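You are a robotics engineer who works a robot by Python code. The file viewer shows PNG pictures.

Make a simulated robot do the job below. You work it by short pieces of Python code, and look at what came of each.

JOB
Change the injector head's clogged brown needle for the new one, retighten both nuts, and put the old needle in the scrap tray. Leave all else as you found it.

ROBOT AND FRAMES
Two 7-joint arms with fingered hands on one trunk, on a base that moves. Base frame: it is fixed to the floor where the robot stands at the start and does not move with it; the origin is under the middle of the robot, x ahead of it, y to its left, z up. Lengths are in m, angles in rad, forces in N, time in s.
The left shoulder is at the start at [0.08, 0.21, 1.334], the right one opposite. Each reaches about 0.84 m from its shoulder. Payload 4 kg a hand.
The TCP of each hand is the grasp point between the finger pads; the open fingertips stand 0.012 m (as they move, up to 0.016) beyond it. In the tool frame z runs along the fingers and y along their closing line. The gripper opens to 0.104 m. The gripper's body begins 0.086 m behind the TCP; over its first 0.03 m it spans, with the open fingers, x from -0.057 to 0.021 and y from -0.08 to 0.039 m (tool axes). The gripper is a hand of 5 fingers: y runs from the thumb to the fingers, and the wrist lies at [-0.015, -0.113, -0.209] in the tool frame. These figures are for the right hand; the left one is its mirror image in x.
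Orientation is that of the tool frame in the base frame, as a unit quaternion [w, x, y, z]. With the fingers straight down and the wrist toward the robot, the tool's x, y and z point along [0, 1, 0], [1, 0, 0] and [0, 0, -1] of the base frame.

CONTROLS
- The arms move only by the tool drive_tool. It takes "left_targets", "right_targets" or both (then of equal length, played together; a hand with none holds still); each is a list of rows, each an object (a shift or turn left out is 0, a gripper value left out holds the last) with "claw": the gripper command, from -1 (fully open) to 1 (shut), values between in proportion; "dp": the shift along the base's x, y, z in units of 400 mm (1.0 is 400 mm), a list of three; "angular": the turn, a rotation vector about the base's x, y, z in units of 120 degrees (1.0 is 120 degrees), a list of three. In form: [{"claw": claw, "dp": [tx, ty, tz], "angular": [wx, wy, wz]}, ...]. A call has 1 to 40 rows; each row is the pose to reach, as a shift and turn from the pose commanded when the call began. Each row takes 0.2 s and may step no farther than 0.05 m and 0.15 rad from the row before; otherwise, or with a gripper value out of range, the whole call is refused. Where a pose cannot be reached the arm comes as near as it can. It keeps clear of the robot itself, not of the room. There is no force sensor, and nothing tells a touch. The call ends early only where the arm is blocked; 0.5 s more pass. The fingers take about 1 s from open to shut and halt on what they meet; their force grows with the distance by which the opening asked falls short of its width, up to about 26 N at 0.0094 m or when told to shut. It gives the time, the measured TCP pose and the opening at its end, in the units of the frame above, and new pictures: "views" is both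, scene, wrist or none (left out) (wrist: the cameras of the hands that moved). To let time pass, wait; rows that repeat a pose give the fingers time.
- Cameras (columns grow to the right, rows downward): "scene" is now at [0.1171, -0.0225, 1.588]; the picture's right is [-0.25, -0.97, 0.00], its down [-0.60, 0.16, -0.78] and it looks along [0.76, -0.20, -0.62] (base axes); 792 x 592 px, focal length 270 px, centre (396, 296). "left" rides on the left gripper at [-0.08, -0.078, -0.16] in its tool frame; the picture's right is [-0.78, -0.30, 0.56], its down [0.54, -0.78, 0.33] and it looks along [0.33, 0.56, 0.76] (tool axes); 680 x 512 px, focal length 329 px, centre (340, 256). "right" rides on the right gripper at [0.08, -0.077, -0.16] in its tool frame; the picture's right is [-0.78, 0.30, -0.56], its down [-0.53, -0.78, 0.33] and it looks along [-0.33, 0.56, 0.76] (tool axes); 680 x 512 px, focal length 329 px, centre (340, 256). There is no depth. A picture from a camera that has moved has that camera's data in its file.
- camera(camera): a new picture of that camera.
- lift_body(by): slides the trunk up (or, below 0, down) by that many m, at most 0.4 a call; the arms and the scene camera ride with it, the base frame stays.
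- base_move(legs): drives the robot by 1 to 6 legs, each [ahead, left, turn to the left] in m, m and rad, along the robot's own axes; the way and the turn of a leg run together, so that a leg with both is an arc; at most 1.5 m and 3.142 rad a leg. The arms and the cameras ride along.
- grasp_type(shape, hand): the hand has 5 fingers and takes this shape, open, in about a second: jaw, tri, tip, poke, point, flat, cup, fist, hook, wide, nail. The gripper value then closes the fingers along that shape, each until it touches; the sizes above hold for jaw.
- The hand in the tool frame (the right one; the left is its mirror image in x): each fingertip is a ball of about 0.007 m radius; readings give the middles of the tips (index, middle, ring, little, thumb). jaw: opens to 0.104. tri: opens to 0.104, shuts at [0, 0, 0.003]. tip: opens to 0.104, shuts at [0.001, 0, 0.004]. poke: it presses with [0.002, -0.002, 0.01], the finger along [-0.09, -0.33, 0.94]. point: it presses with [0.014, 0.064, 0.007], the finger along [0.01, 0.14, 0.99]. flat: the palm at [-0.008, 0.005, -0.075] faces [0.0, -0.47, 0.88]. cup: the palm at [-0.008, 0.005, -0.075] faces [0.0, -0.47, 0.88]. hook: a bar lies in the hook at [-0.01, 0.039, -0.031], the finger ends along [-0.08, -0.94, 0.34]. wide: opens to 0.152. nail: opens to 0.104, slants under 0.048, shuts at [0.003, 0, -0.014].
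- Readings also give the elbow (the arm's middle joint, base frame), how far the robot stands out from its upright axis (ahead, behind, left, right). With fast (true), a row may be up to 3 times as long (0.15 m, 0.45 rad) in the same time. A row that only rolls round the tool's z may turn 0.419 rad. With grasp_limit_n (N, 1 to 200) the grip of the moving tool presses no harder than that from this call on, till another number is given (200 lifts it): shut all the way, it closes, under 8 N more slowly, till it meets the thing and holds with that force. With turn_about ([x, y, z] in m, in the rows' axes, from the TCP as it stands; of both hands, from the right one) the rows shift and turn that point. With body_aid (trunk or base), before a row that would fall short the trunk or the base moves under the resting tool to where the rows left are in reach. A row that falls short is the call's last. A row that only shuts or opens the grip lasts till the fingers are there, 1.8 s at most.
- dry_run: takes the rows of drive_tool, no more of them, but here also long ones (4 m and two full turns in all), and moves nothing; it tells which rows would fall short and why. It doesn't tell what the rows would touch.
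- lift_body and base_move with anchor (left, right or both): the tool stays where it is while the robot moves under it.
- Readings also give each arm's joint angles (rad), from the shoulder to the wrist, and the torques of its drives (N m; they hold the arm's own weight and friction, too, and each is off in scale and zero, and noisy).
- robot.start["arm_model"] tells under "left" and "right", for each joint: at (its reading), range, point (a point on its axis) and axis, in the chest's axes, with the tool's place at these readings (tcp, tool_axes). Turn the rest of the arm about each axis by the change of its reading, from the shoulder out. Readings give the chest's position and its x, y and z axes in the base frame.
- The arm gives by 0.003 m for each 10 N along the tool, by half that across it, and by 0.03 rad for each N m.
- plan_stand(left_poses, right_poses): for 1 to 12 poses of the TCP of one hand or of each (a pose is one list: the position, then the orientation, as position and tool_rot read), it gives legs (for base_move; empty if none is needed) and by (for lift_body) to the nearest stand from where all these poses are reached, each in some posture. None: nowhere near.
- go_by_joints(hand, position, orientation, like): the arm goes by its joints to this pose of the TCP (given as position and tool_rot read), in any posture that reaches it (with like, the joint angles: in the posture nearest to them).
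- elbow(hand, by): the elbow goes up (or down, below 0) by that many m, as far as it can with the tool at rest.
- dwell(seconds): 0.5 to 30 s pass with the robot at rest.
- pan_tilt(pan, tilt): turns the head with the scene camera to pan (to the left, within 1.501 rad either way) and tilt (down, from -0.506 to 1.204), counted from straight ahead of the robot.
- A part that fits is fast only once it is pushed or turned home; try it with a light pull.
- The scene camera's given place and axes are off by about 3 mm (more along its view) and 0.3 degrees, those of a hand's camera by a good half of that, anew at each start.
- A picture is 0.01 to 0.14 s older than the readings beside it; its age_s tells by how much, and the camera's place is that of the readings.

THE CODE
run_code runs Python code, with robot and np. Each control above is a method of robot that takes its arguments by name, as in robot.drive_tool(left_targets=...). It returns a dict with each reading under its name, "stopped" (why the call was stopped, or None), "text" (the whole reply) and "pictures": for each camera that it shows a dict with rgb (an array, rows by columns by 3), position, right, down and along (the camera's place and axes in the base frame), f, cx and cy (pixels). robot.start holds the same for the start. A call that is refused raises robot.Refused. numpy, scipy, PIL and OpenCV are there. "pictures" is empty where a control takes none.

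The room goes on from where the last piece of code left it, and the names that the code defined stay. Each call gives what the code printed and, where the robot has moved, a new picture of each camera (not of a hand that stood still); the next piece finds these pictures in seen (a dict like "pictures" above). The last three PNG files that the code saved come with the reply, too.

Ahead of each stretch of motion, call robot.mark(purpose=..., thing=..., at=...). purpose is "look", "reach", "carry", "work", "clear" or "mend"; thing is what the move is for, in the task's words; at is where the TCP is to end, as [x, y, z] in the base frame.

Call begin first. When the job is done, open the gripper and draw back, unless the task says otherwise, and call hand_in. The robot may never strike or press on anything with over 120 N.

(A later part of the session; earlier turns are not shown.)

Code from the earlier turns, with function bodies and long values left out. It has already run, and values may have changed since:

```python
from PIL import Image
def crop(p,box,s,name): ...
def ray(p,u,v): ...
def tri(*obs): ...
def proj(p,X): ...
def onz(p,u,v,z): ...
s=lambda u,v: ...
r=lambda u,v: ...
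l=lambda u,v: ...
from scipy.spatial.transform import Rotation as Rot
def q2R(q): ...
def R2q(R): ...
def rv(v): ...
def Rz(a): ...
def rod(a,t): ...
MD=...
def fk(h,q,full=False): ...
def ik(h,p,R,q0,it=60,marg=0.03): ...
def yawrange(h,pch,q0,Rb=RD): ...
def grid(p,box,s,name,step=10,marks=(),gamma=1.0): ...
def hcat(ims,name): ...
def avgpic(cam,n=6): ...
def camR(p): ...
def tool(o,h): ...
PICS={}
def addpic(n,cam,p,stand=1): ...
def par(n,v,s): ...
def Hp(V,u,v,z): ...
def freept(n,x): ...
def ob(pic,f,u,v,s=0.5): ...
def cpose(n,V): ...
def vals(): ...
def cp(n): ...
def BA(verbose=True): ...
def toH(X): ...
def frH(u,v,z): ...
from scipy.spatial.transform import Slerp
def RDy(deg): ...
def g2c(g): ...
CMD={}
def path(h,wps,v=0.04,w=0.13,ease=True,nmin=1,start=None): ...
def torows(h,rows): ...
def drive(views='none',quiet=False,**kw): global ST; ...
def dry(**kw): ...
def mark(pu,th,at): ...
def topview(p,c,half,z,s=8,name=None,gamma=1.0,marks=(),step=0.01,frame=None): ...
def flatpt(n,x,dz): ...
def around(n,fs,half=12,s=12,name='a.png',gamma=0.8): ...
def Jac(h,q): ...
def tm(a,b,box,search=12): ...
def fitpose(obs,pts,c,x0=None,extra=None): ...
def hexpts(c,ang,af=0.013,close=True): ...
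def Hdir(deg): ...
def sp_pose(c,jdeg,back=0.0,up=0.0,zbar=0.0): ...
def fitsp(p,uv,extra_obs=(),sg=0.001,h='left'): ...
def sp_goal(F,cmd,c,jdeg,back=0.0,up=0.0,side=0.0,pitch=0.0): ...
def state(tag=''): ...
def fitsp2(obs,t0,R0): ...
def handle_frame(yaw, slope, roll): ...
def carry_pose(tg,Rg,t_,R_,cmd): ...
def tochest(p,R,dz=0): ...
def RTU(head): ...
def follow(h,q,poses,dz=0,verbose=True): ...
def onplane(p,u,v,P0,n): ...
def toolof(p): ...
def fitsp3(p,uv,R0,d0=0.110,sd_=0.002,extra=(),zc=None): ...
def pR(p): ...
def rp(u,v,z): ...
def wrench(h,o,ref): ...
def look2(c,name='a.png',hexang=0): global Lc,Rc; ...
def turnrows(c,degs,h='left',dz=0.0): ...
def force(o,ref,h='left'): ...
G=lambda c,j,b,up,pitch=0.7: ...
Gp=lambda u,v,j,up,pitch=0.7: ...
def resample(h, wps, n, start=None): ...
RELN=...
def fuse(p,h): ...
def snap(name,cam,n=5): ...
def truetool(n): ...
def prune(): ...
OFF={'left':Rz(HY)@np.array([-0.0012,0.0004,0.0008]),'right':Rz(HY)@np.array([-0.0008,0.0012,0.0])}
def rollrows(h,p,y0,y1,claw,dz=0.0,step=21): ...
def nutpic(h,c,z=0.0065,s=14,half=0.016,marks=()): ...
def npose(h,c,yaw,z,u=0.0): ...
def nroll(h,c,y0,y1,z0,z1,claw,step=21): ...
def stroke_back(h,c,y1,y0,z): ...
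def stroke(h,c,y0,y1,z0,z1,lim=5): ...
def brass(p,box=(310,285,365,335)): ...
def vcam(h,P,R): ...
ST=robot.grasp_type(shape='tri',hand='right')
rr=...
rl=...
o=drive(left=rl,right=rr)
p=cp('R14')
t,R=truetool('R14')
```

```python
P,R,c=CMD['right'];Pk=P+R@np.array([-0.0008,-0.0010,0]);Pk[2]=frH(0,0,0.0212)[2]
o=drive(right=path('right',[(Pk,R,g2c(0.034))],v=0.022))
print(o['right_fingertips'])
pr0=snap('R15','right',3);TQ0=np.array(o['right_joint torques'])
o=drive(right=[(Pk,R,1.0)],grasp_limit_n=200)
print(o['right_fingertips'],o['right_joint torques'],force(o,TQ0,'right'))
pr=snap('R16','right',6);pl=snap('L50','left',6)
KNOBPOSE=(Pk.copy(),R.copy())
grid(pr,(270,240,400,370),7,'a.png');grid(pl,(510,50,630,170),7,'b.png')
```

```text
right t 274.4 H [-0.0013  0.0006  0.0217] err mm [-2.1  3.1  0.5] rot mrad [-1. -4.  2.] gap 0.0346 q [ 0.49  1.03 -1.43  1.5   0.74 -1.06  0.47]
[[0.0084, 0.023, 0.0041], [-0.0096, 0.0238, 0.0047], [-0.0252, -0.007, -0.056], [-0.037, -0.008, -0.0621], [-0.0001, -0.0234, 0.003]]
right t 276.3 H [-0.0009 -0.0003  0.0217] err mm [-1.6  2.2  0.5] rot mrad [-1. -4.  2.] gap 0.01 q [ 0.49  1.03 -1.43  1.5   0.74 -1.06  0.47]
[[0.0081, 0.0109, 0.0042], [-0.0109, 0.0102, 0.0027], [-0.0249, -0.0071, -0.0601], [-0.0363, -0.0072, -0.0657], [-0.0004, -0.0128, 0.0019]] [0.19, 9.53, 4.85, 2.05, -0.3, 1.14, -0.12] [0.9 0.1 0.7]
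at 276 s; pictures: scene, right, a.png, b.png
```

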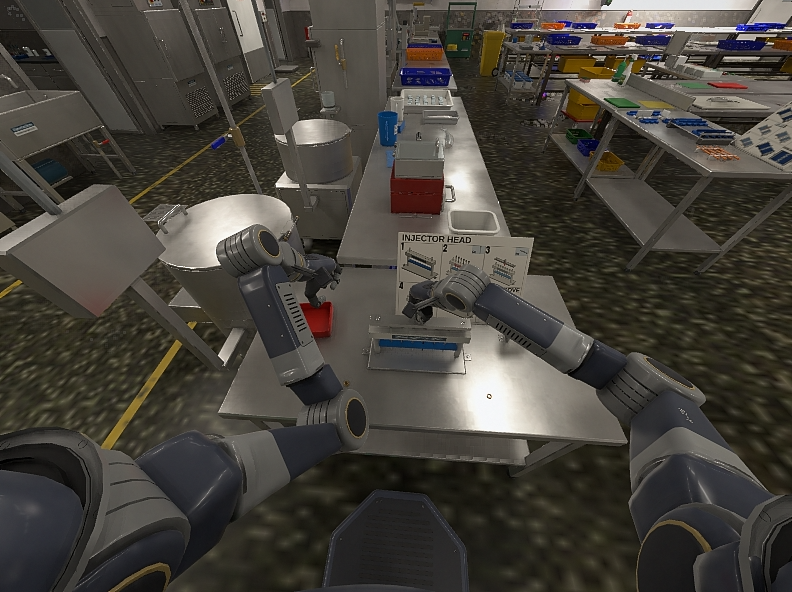

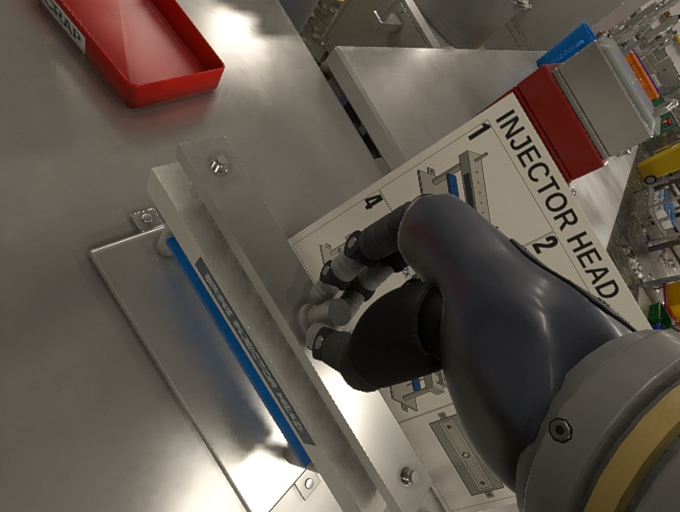

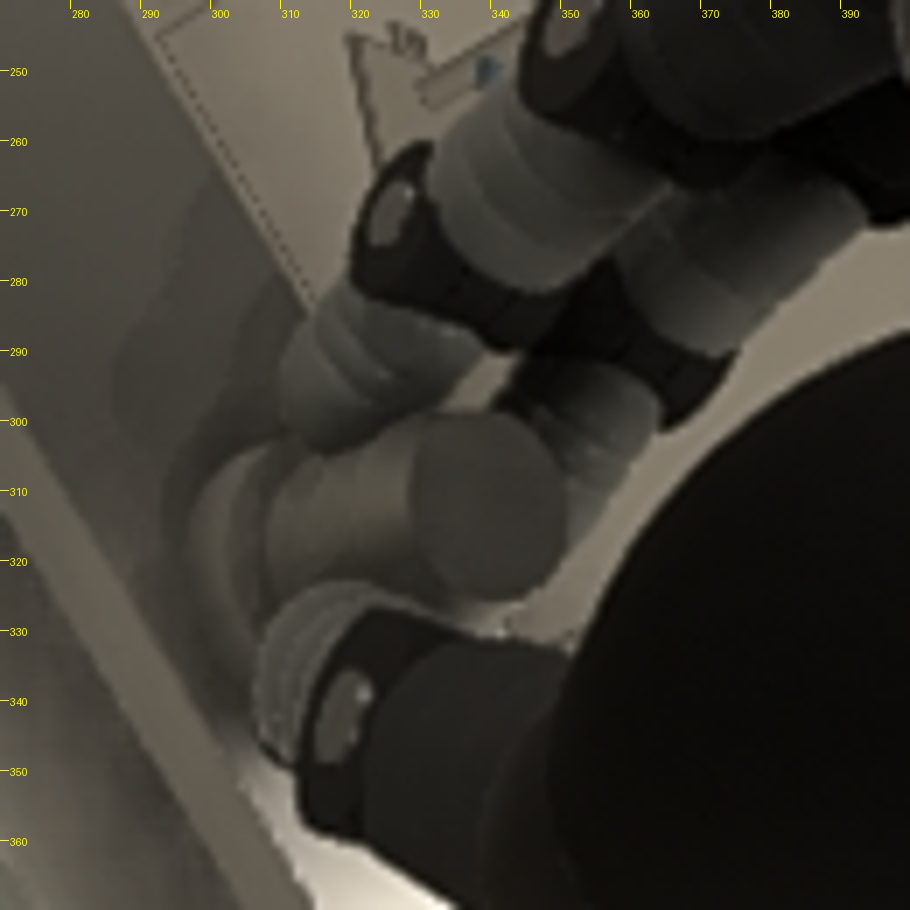

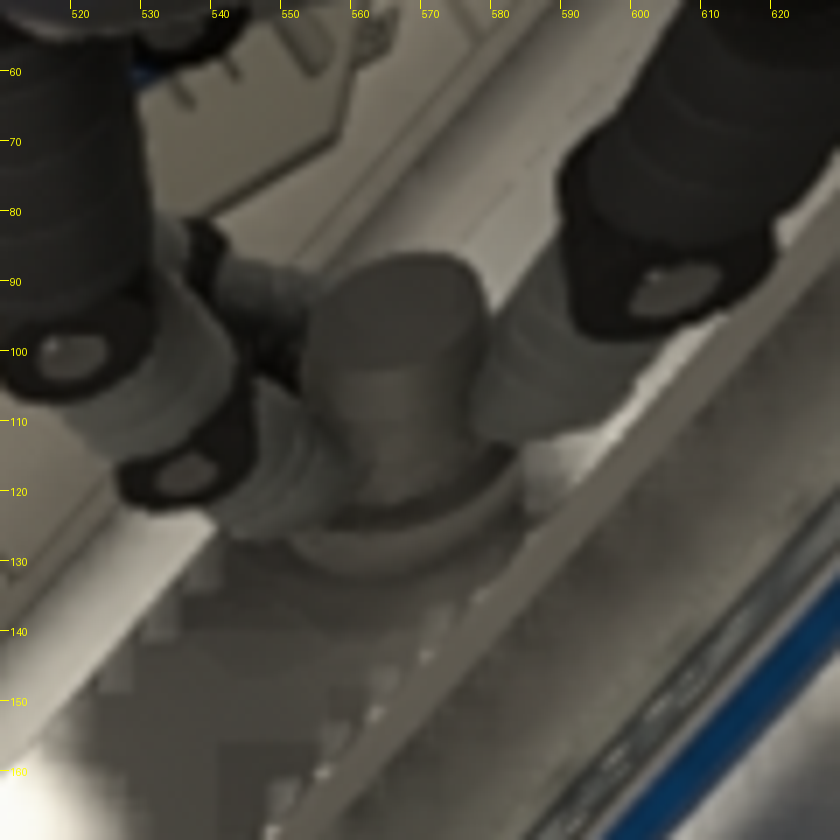

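```python
Pk,R=KNOBPOSE;TQ1=np.array(ST['right_joint torques'])
mark('carry','clamp bar',frH(-0.135,0,-0.149))
o=drive(right=[(Pk+[0,0,z],R,1.0) for z in (0.002,0.005,0.008,0.011)])
print(o['right_fingertips'],o['right_joint torques'],force(o,TQ0,'right'))
pr=snap('R17','right',4);pl=snap('L51','left',4)
r16=PICS['R16'][1]
hcat([grid(r16,(170,130,250,210),6,None),grid(pr,(170,130,250,210),6,None)],'a.png')
hcat([grid(r16,(370,432,450,512),6,None),grid(pr,(370,432,450,512),6,None)],'b.png')
hcat([grid(r16,(290,275,370,355),6,None),grid(pr,(290,275,370,355),6,None)],'c.png')
```

```text
right t 277.6 H [0.0004 0.0005 0.0318] err mm [-0.3  3.  -0.4] rot mrad [-1. -4.  2.] gap 0.0075 q [ 0.49  1.05 -1.41  1.52  0.75 -1.09  0.47]
[[0.011, 0.0098, 0.0035], [-0.0102, 0.0116, 0.0039], [-0.0249, -0.0039, -0.067], [-0.0365, -0.0059, -0.0697], [0.0008, -0.011, 0.0017]] [0.43, 11.32, 6.79, 3.62, -0.49, 1.32, -0.06] [-1.2 -1.5  7.8]
at 278 s; pictures: scene, right, a.png, b.png, c.png
```

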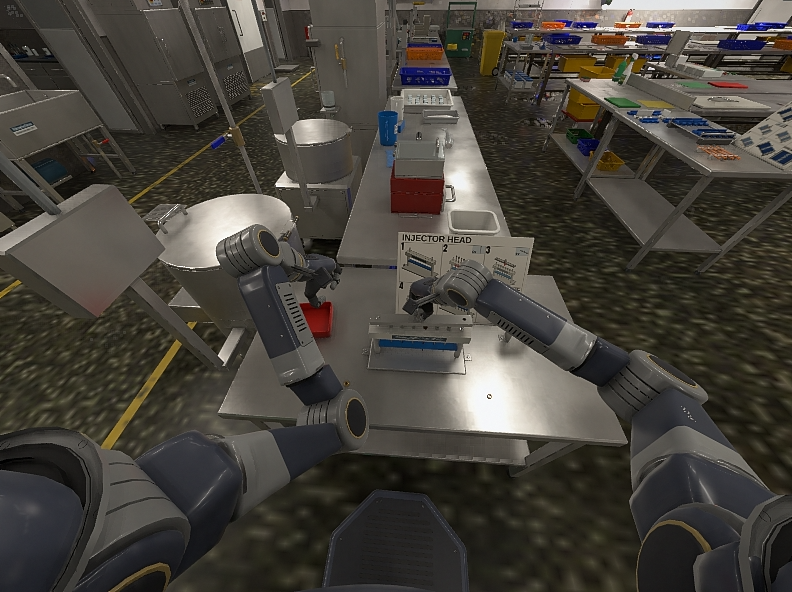

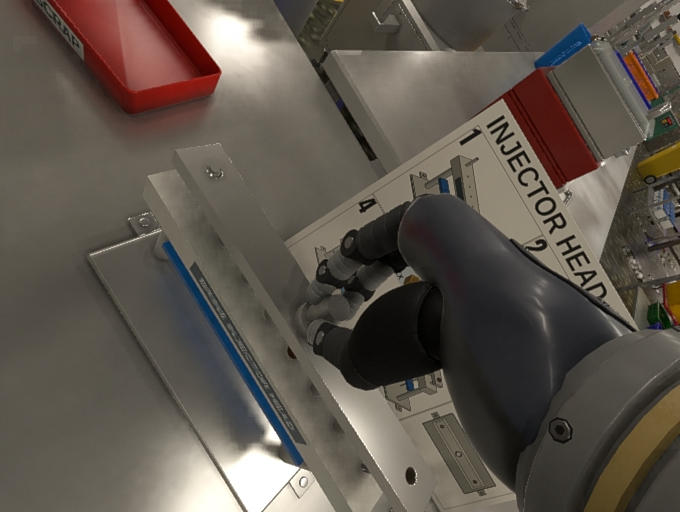

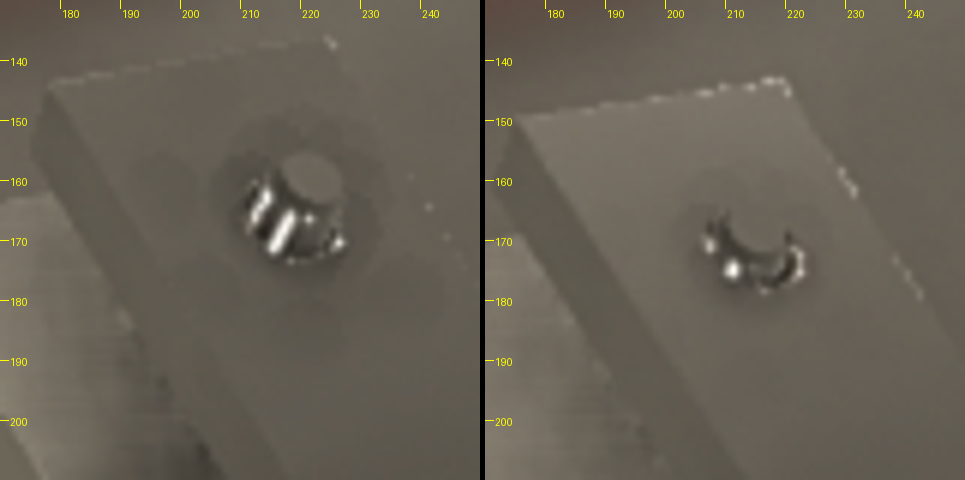

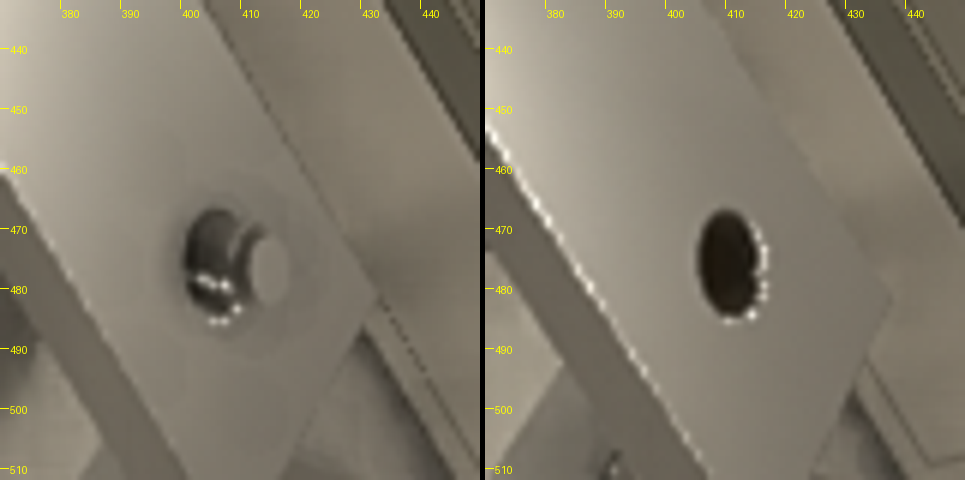

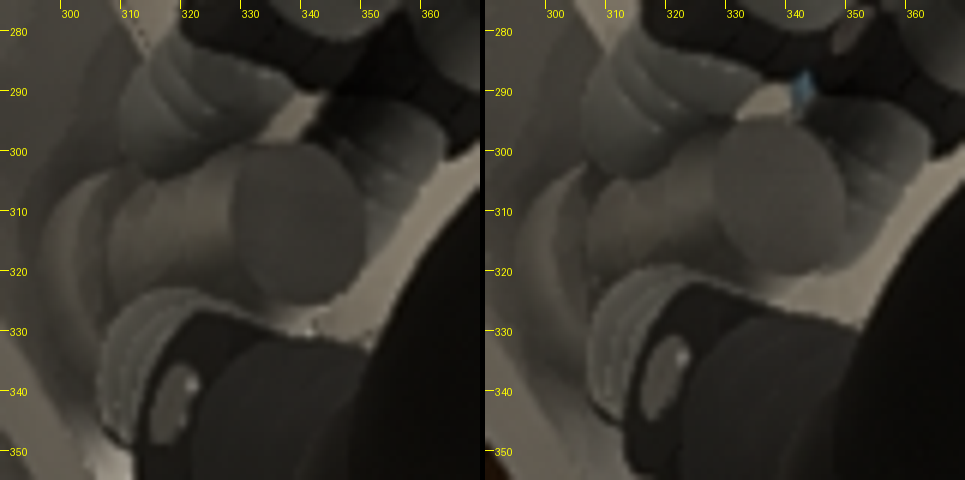

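```python
o=robot.camera(camera='right');print(o['text'][:400])
pr2=snap('R18','right',4)
print(tm(PICS['R17'][1],pr2,(300,280,365,345),6),tm(PICS['R17'][1],pr2,(400,462,422,490),6),tm(PICS['R17'][1],pr2,(172,138,228,182),6))
from scipy.optimize import least_squares
V=vals()
BF=dict(hL=[0,0.1148,0],hR=[0,-0.1148,0],TFL=[-0.0157,0.1344,0],TBL=[0.0157,0.1344,0],TBR=[0.0157,-0.1344,0],TFR=[-0.0157,-0.1344,0],knob=[0,0,0.0307],BFL=[-0.0157,0.1344,-0.0107])
def barfit(obs,x0=None,verbose=True):
    def res(x):
        Rb=rv(x[3:]);r=[]
        for p,f,u,v in obs:
            X=frH(*(x[:3]+Rb@np.array(BF[f])));r+=list(proj(p,X)-[u,v])
        return r
    s=least_squares(res,np.zeros(6) if x0 is None else x0,x_scale=[1,1,1,10,10,10])
    x=s.x;Rb=rv(x[3:])
    if verbose: print('centre mm',(x[:3]*1e3).round(1),'rot deg',np.degrees(x[3:]).round(2),'holes',((x[:3]+Rb@BF['hL'])*1e3).round(1),((x[:3]+Rb@BF['hR'])*1e3).round(1),'res',np.round(s.fun,1))
    return x
p=cp('R16');barfit([(p,'hL',218.7,166.3),(p,'hR',406.2,476),(p,'TFL',178,144.2),(p,'TBL',225,136),(p,'TBR',433,481),(p,'knob',339.8,312.2)])
p=cp('R17');barfit([(p,'hL',215,171.2),(p,'hR',410.8,476),(p,'TFL',175.3,149.3),(p,'TBL',220,143),(p,'TBR',438,481),(p,'knob',339,307.7)])
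hcat([grid(PICS['L50'][1],(430,50,640,270),3.2,None),grid(PICS['L51'][1],(430,50,640,270),3.2,None)],'a.png')
```

```text
taken
(array([0., 0.]), 1.0) (array([-0.01,  0.  ]), 1.0) (array([-0.,  0.]), 1.0)
centre mm [-1.4 -0.4  0.6] rot deg [-0.09 -0.22 -0.23] holes [ -1.  114.4   0.4] [  -1.9 -115.2    0.8] res [ 0.   0.2 -0.2 -0.2  0.5 -0.  -0.6 -0.2  0.2  0.2  0.1  0.1]
centre mm [ 0.6  1.2 10. ] rot deg [-2.69  3.69 -0.22] holes [  0.9 115.9   4.6] [   0.4 -113.4   15.4] res [-0.  -0.  -0.1 -0.2  0.2  0.3 -0.2 -0.3  0.   0.2  0.1 -0.1]
at 278 s; pictures: a.png
```

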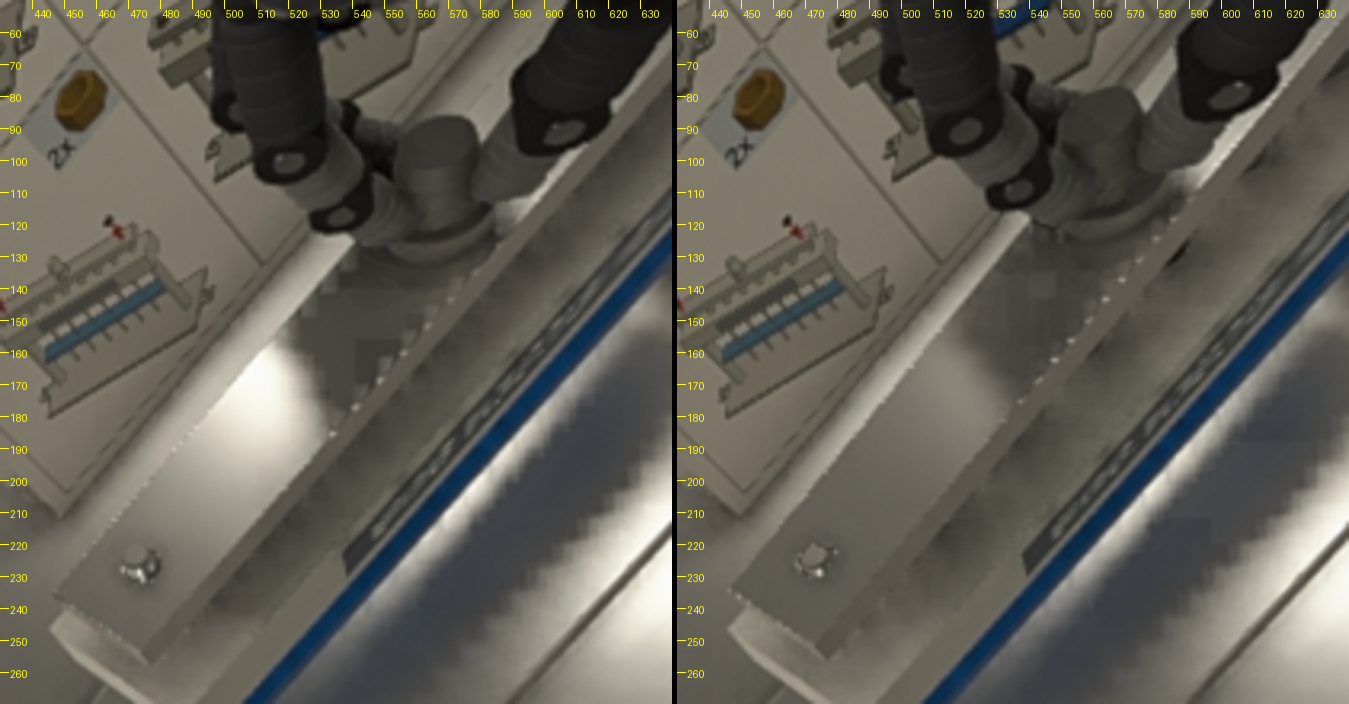

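```python
P,R,c=CMD['right'];Hu=Hdir(0);Hv=Hdir(90)
R2=rv(np.radians(1.8)*Hu-np.radians(2.0)*Hv)@R
P2=P-0.0022*Hu-0.0016*Hv
o=drive(right=[(P2+[0,0,0.002],R2,1.0)]+[(P2+[0,0,z],R2,1.0) for z in (0.006,0.010,0.015,0.020)])
print(o['right_fingertips'],o['right_joint torques'],force(o,TQ0,'right'))
pr=snap('R19','right',4);pl=snap('L52','left',4)
hcat([grid(pr,(160,125,250,215),5,None),grid(pr,(360,422,450,512),5,None),grid(pr,(285,270,375,360),5,None)],'a.png')
grid(pl,(430,20,660,280),4,'b.png');
```

```text
right t 279.8 H [-0.0028 -0.0039  0.0518] err mm [-1.4  0.2 -0.4] rot mrad [ 1. -1.  0.] gap 0.0022 q [ 0.53  1.05 -1.39  1.58  0.75 -1.09  0.47]
[[0.0089, 0.0041, 0.0038], [-0.0118, 0.0168, 0.008], [-0.0249, -0.0039, -0.067], [-0.0365, -0.0059, -0.0697], [-0.0045, -0.0025, -0.0003]] [-0.26, 10.47, 6.28, 4.08, -0.35, 2.0, 0.08] [0.7 1.7 5.7]
at 280 s; pictures: scene, right, a.png, b.png
```

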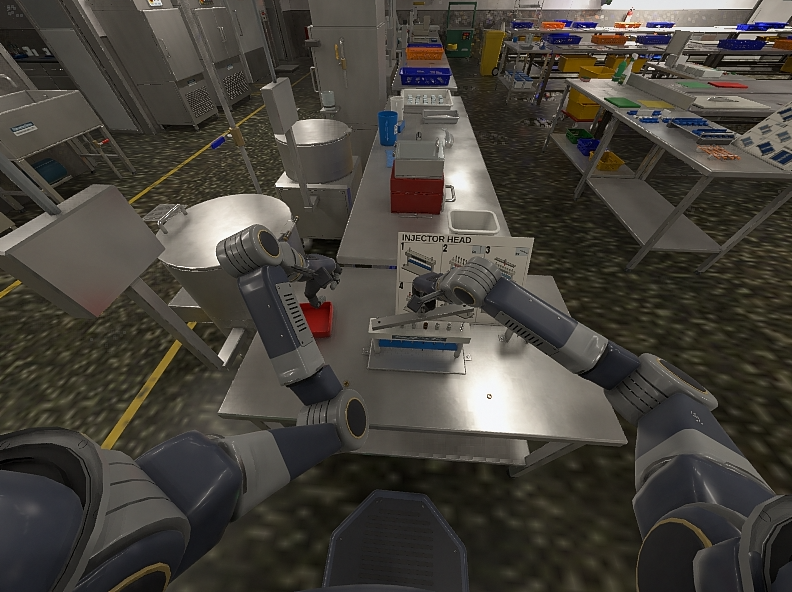

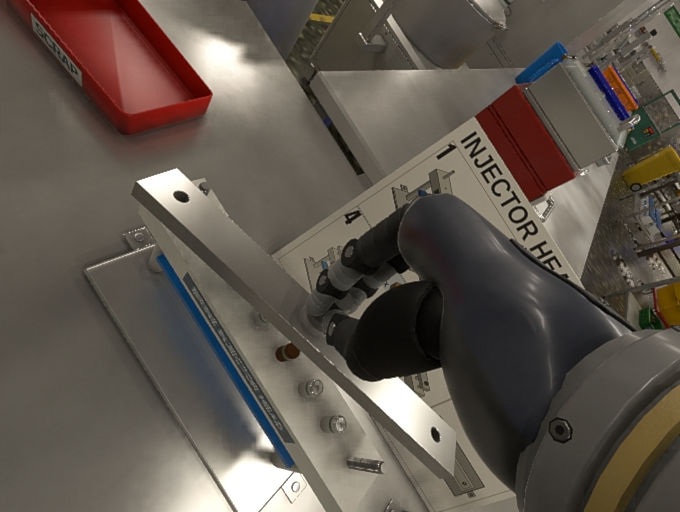

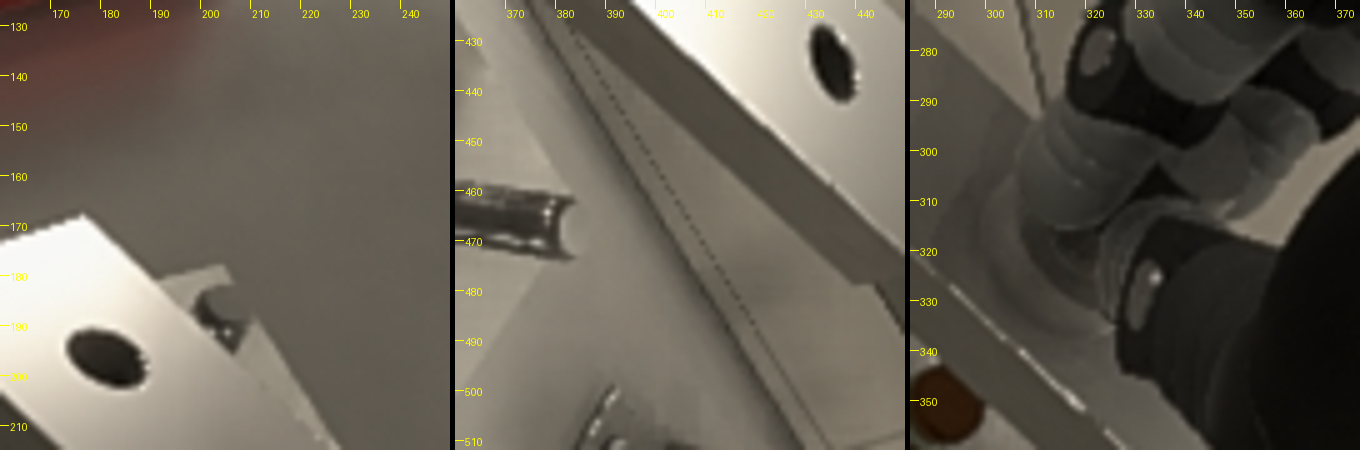

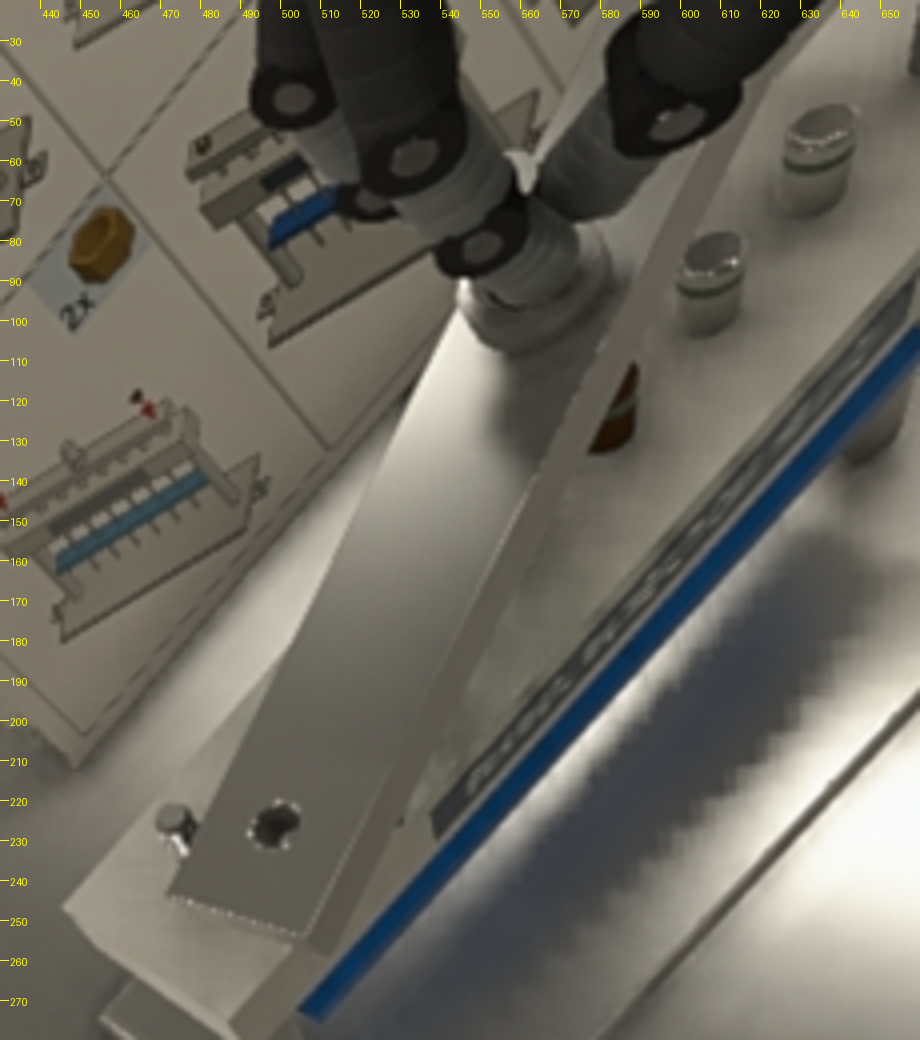

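```python
pr=snap('R20','right',2)
print(tm(PICS['R19'][1],pr,(300,280,365,345),6),tm(PICS['R19'][1],pr,(425,422,446,448),6),tm(PICS['R19'][1],pr,(168,185,195,210),6))
p=cp('R19');q=cp('L52')
grid(p,(120,155,220,235),9,'a.png');grid(p,(400,400,480,500),8,'b.png')
x19=barfit([(p,'hL',181.3,196.5),(p,'hR',435.6,434.5),(p,'TBL',176.8,168),(q,'hL',498.5,226),(q,'TBL',471.5,244),(q,'TFL',506,254)])
Rb=rv(x19[3:])
for f in BF: print(f,((x19[:3]+Rb@BF[f])*1e3).round(1),proj(p,frH(*(x19[:3]+Rb@BF[f]))).round(1))
t,R=truetool('R19')
for k in (0.0307,0.018,0.006): print(k,R.T@(frH(*(x19[:3]+Rb@[0,0,k]))-t))
```

```text
(array([ 0.  , -0.01]), 1.0) (array([-0.01, -0.  ]), 1.0) (array([-0., -0.]), 1.0)
centre mm [ 2.9 -3.6 27. ] rot deg [-6.29 15.65 12.93] holes [-24.1 107.6  18.2] [  30.  -114.9   35.8] res [ 1.  -0.6 -0.   0.   0.2 -0.1  0.8  0.8  0.3  0.4  0.1  0.2]
hL [-24.1 107.6  18.2] [182.3 195.9]
hR [  30.  -114.9   35.8] [435.6 434.5]
TFL [-43.4 123.3  21.1] [137.  179.4]
TBL [-14.  129.8  12.3] [177.  167.9]
TBR [  49.3 -130.6   32.9] [455.6 432.7]
TFR [  19.9 -137.1   41.7] [454.5 475.5]
knob [10.8  0.6 56.4] [344.9 297.4]
BFL [-46.1 121.9  10.8] [131.6 191.9]
0.0307 [-0.0035  0.0141 -0.0037]
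0.018 [-0.0035  0.0098  0.0083]
0.006 [-0.0035  0.0058  0.0196]
at 280 s; pictures: a.png, b.png
```

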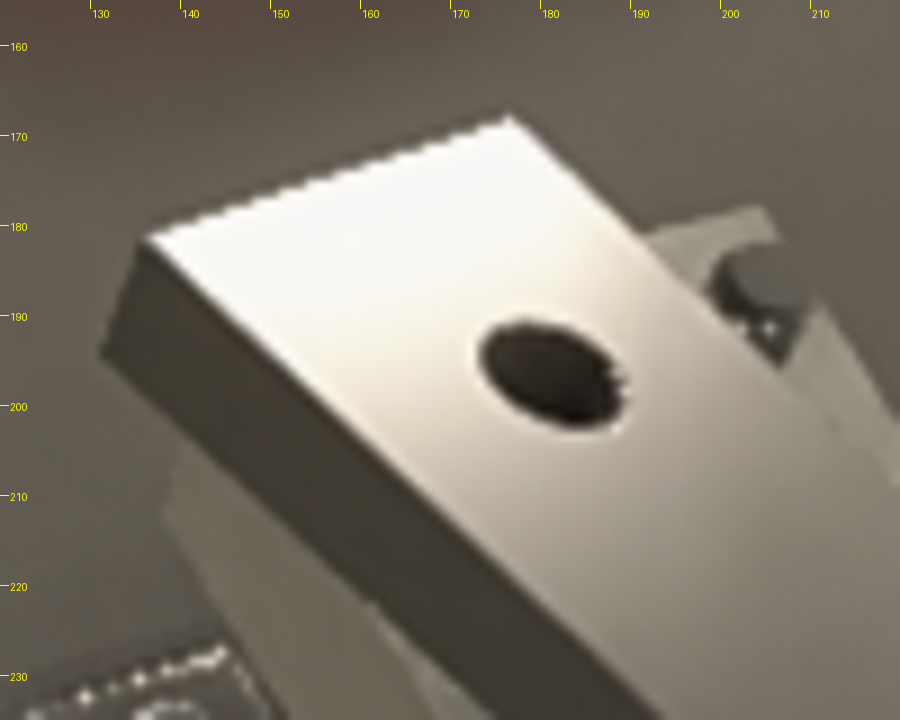

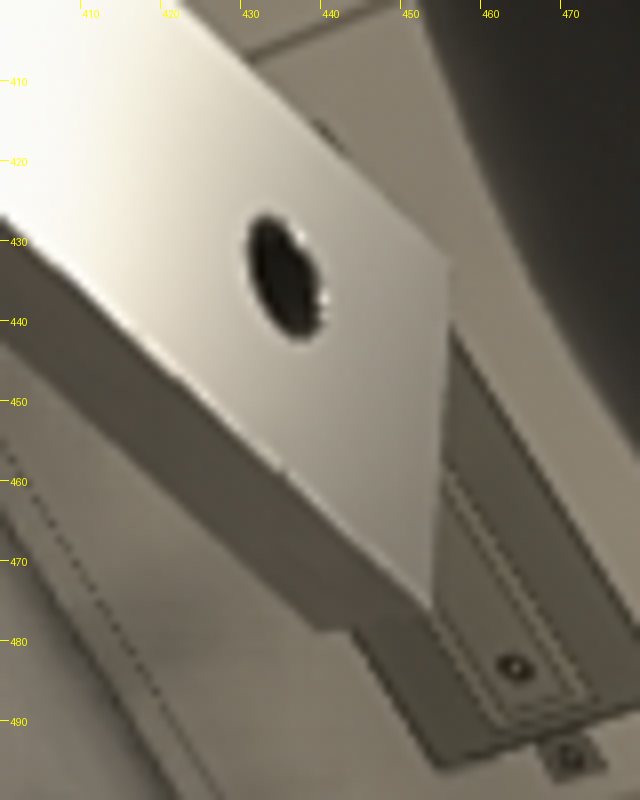

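```python
from scipy.interpolate import PchipInterpolator
def smooth(h,wps,n,start=None):
    """smooth path through wps (pos,R,claw) in n rows, eased at both ends"""
    p0,R0,c0=start or CMD[h];P_=[p0]+[np.array(w[0]) for w in wps];R_=[R0]+[w[1] for w in wps];C_=[c0]
    for w in wps: C_.append(w[2] if len(w)>2 and w[2] is not None else C_[-1])
    L=[max(np.linalg.norm(P_[i+1]-P_[i]),0.3*Rot.from_matrix(R_[i+1]@R_[i].T).magnitude(),1e-5) for i in range(len(wps))]
    T=np.r_[0,np.cumsum(L)];sp=PchipInterpolator(T,np.array(P_));sl=Slerp(T,Rot.from_matrix(np.array(R_)))
    x=(np.arange(n)+0.5)/n;wt=np.minimum(1,np.minimum(x,1-x)/0.27)**0.9;ts=np.minimum(np.cumsum(wt)/wt.sum()*T[-1],T[-1])
    return [(sp(t),sl(t).as_matrix(),float(np.interp(t,T,C_))) for t in ts]
P,R,c=CMD['right'];d=lambda u,v,z:u*Hu+v*Hv+np.array([0,0,z])
rr=smooth('right',[(P+d(-0.07,0,0.0),Rz(np.radians(-3.5))@R,1.0),(P+d(-0.117,0.002,-0.035),Rz(np.radians(-6))@R,1.0),(P+d(-0.128,0.003,-0.09),Rz(np.radians(-9))@R,1.0),(P+d(-0.128,0.003,-0.177),Rz(np.radians(-13))@R,1.0)],15)
print([toH(r[0]).round(3).tolist() for r in rr])
dry(right=rr)
o=drive(right=rr)
print(o['right_fingertips'],o['right_joint torques'])
pr=snap('R21','right',3)
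Image.fromarray(pr['rgb']).resize((1360,1024),Image.BICUBIC).save('a.png')
```

```text
[[-0.006, -0.004, 0.052], [-0.016, -0.004, 0.052], [-0.033, -0.004, 0.052], [-0.054, -0.004, 0.052], [-0.076, -0.004, 0.052], [-0.099, -0.003, 0.04], [-0.117, -0.002, 0.021], [-0.124, -0.002, 0.0], [-0.129, -0.001, -0.025], [-0.129, -0.001, -0.05], [-0.129, -0.001, -0.074], [-0.129, -0.001, -0.095], [-0.129, -0.001, -0.111], [-0.129, -0.001, -0.121], [-0.129, -0.001, -0.125]]
every row is in reach
right fingertips at the last pose, as now bent (base frame): [[0.819, -0.013, 0.854], [0.841, -0.023, 0.85], [0.829, -0.048, 0.923], [0.834, -0.059, 0.926], [0.821, -0.028, 0.857]]
right t 284.0 H [-0.1303 -0.0004 -0.1243] err mm [-0.9  0.8  0.5] rot mrad [ 4. -3.  3.] gap 0.0001 q [ 0.86  0.58 -1.97  1.66 -0.03 -0.96  1.  ]
[[0.0081, -0.0013, 0.0017], [-0.0096, -0.0068, -0.0031], [-0.0249, -0.0039, -0.067], [-0.0365, -0.0059, -0.0697], [0.0008, 0.0119, -0.0047]] [-0.01, 4.7, 2.64, 4.16, -0.4, 0.71, -0.06]
at 284 s; pictures: scene, right, a.png
```

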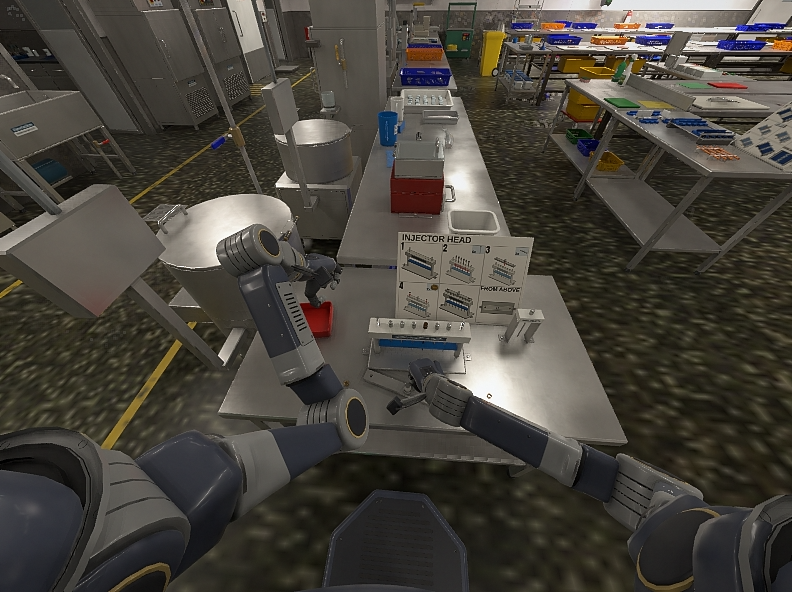

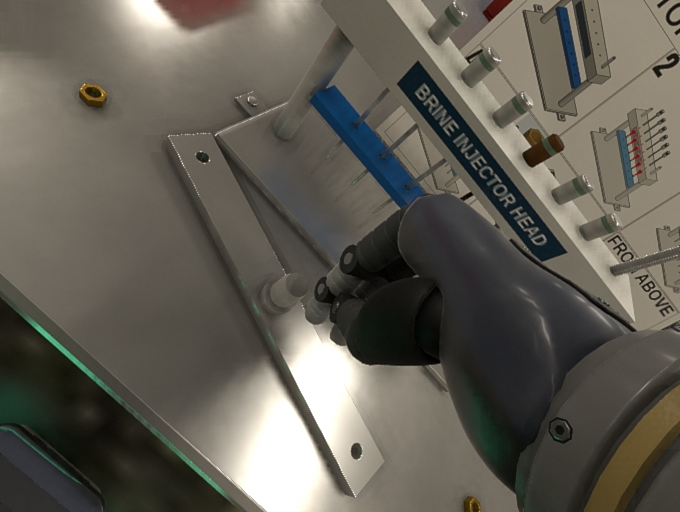

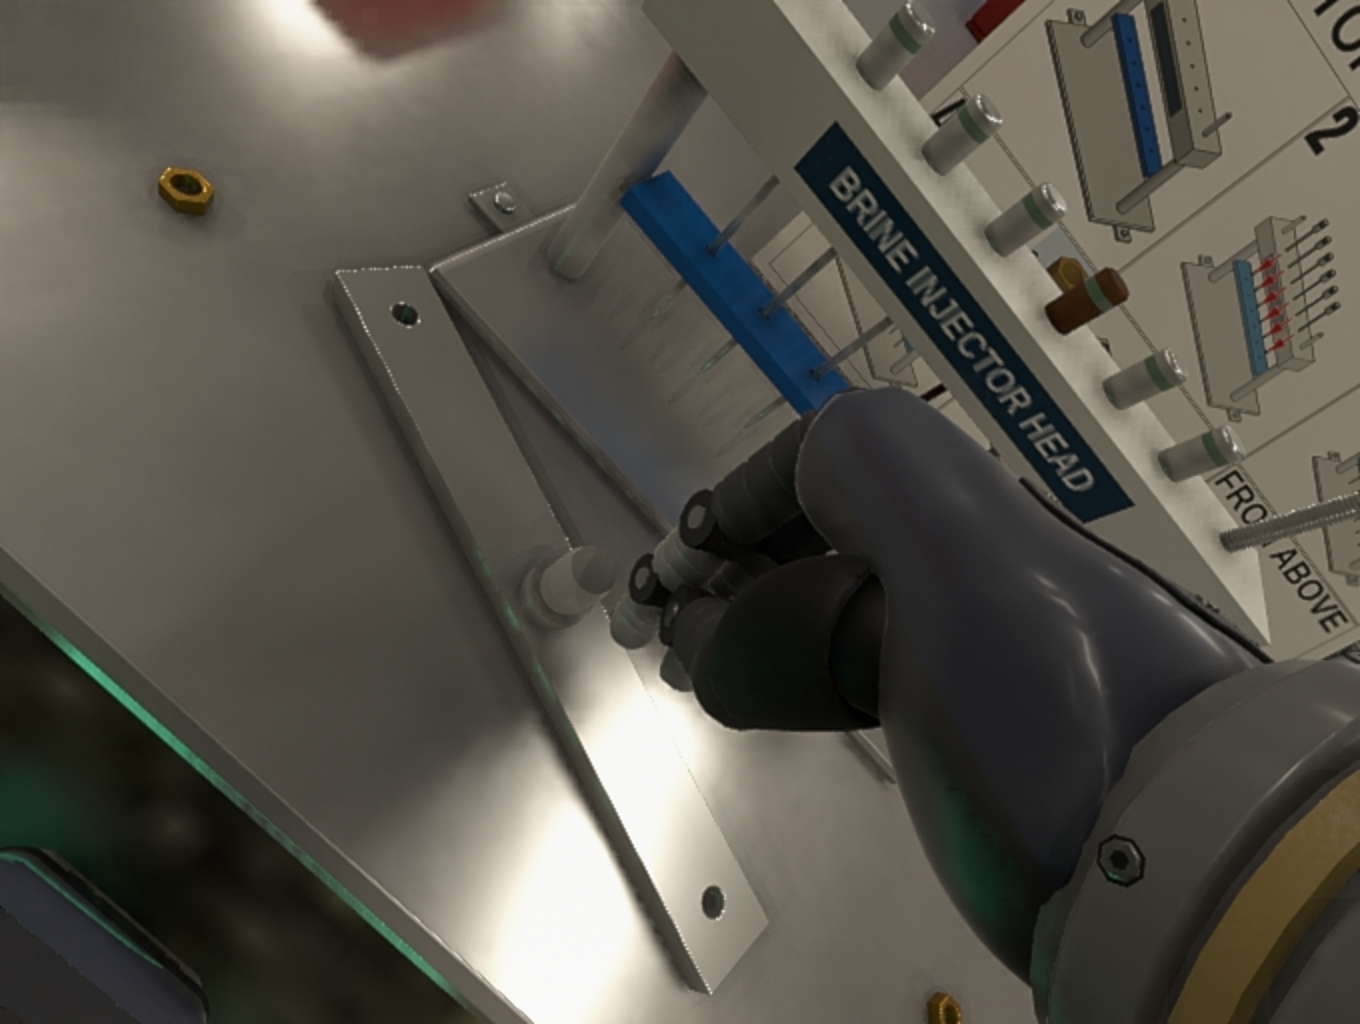

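```python
p=cp('R21');pl=snap('L53','left',4);q=cp('L53')
xb=barfit([(p,'hL',202.3,157.2),(p,'hR',356.5,451),(p,'TFL',168,135.6),(p,'TBL',211,133),(p,'TBR',384,458.5),(p,'TFR',355,497),(p,'knob',297.5,285)],x0=[-0.12,0,-0.17,0,0,-0.3])
zb=frH(0,0,-0.1813)[2]
print('left nut now',toH(onz(q,539,401,zb+0.005)),toH(onz(p,93,93,zb+0.0065)),'before',toH(onz(cp('L48'),369.5,320,zb+0.0065)))
print(tm(PICS['L49'][1],pl,(525,388,553,415),8),tm(PICS['L49'][1],pl,(470,455,520,505),4),tm(PICS['L49'][1],pl,(470,292,497,322),4))
print('right nut now',toH(onz(p,472,505,zb+0.005)),'before',toH(onz(cp('R13'),304,323.5,zb+0.0065)))
marks=[proj(p,frH(0,v,-0.0107)) for v in (np.arange(6)-2.5)*0.0326]+[proj(p,frH(0,v,-0.0323)) for v in (np.arange(6)-2.5)*0.0326]
grid(p,(420,0,640,260),4.5,'a.png',marks=marks)
marks=[proj(q,frH(0,v,-0.0107)) for v in (np.arange(6)-2.5)*0.0326]
grid(q,(450,20,680,260),4.5,'b.png',marks=marks)
Image.fromarray(pl['rgb']).save('c.png')
```

```text
centre mm [-122.9   24.7 -169.6] rot deg [  0.42   0.22 -18.1 ] holes [ -87.2  133.8 -168.9] [-158.5  -84.5 -170.4] res [ 0.1  0.1 -0.3 -0.7  0.1 -0.1 -0.4 -0.1  0.   1.6  0.3 -0.8  0.   0.1]
left nut now [-0.1109  0.202  -0.1763] [-0.1118  0.2044 -0.1748] before [-0.1113  0.2053 -0.1748]
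(array([0.16, 0.15]), 0.92) (array([-0.  ,  0.11]), 0.88) (array([ 0.18, -0.1 ]), 0.88)
right nut now [-0.1222 -0.2062 -0.1763] before [-0.1224 -0.2089 -0.1748]
at 284 s; pictures: a.png, b.png, c.png
```

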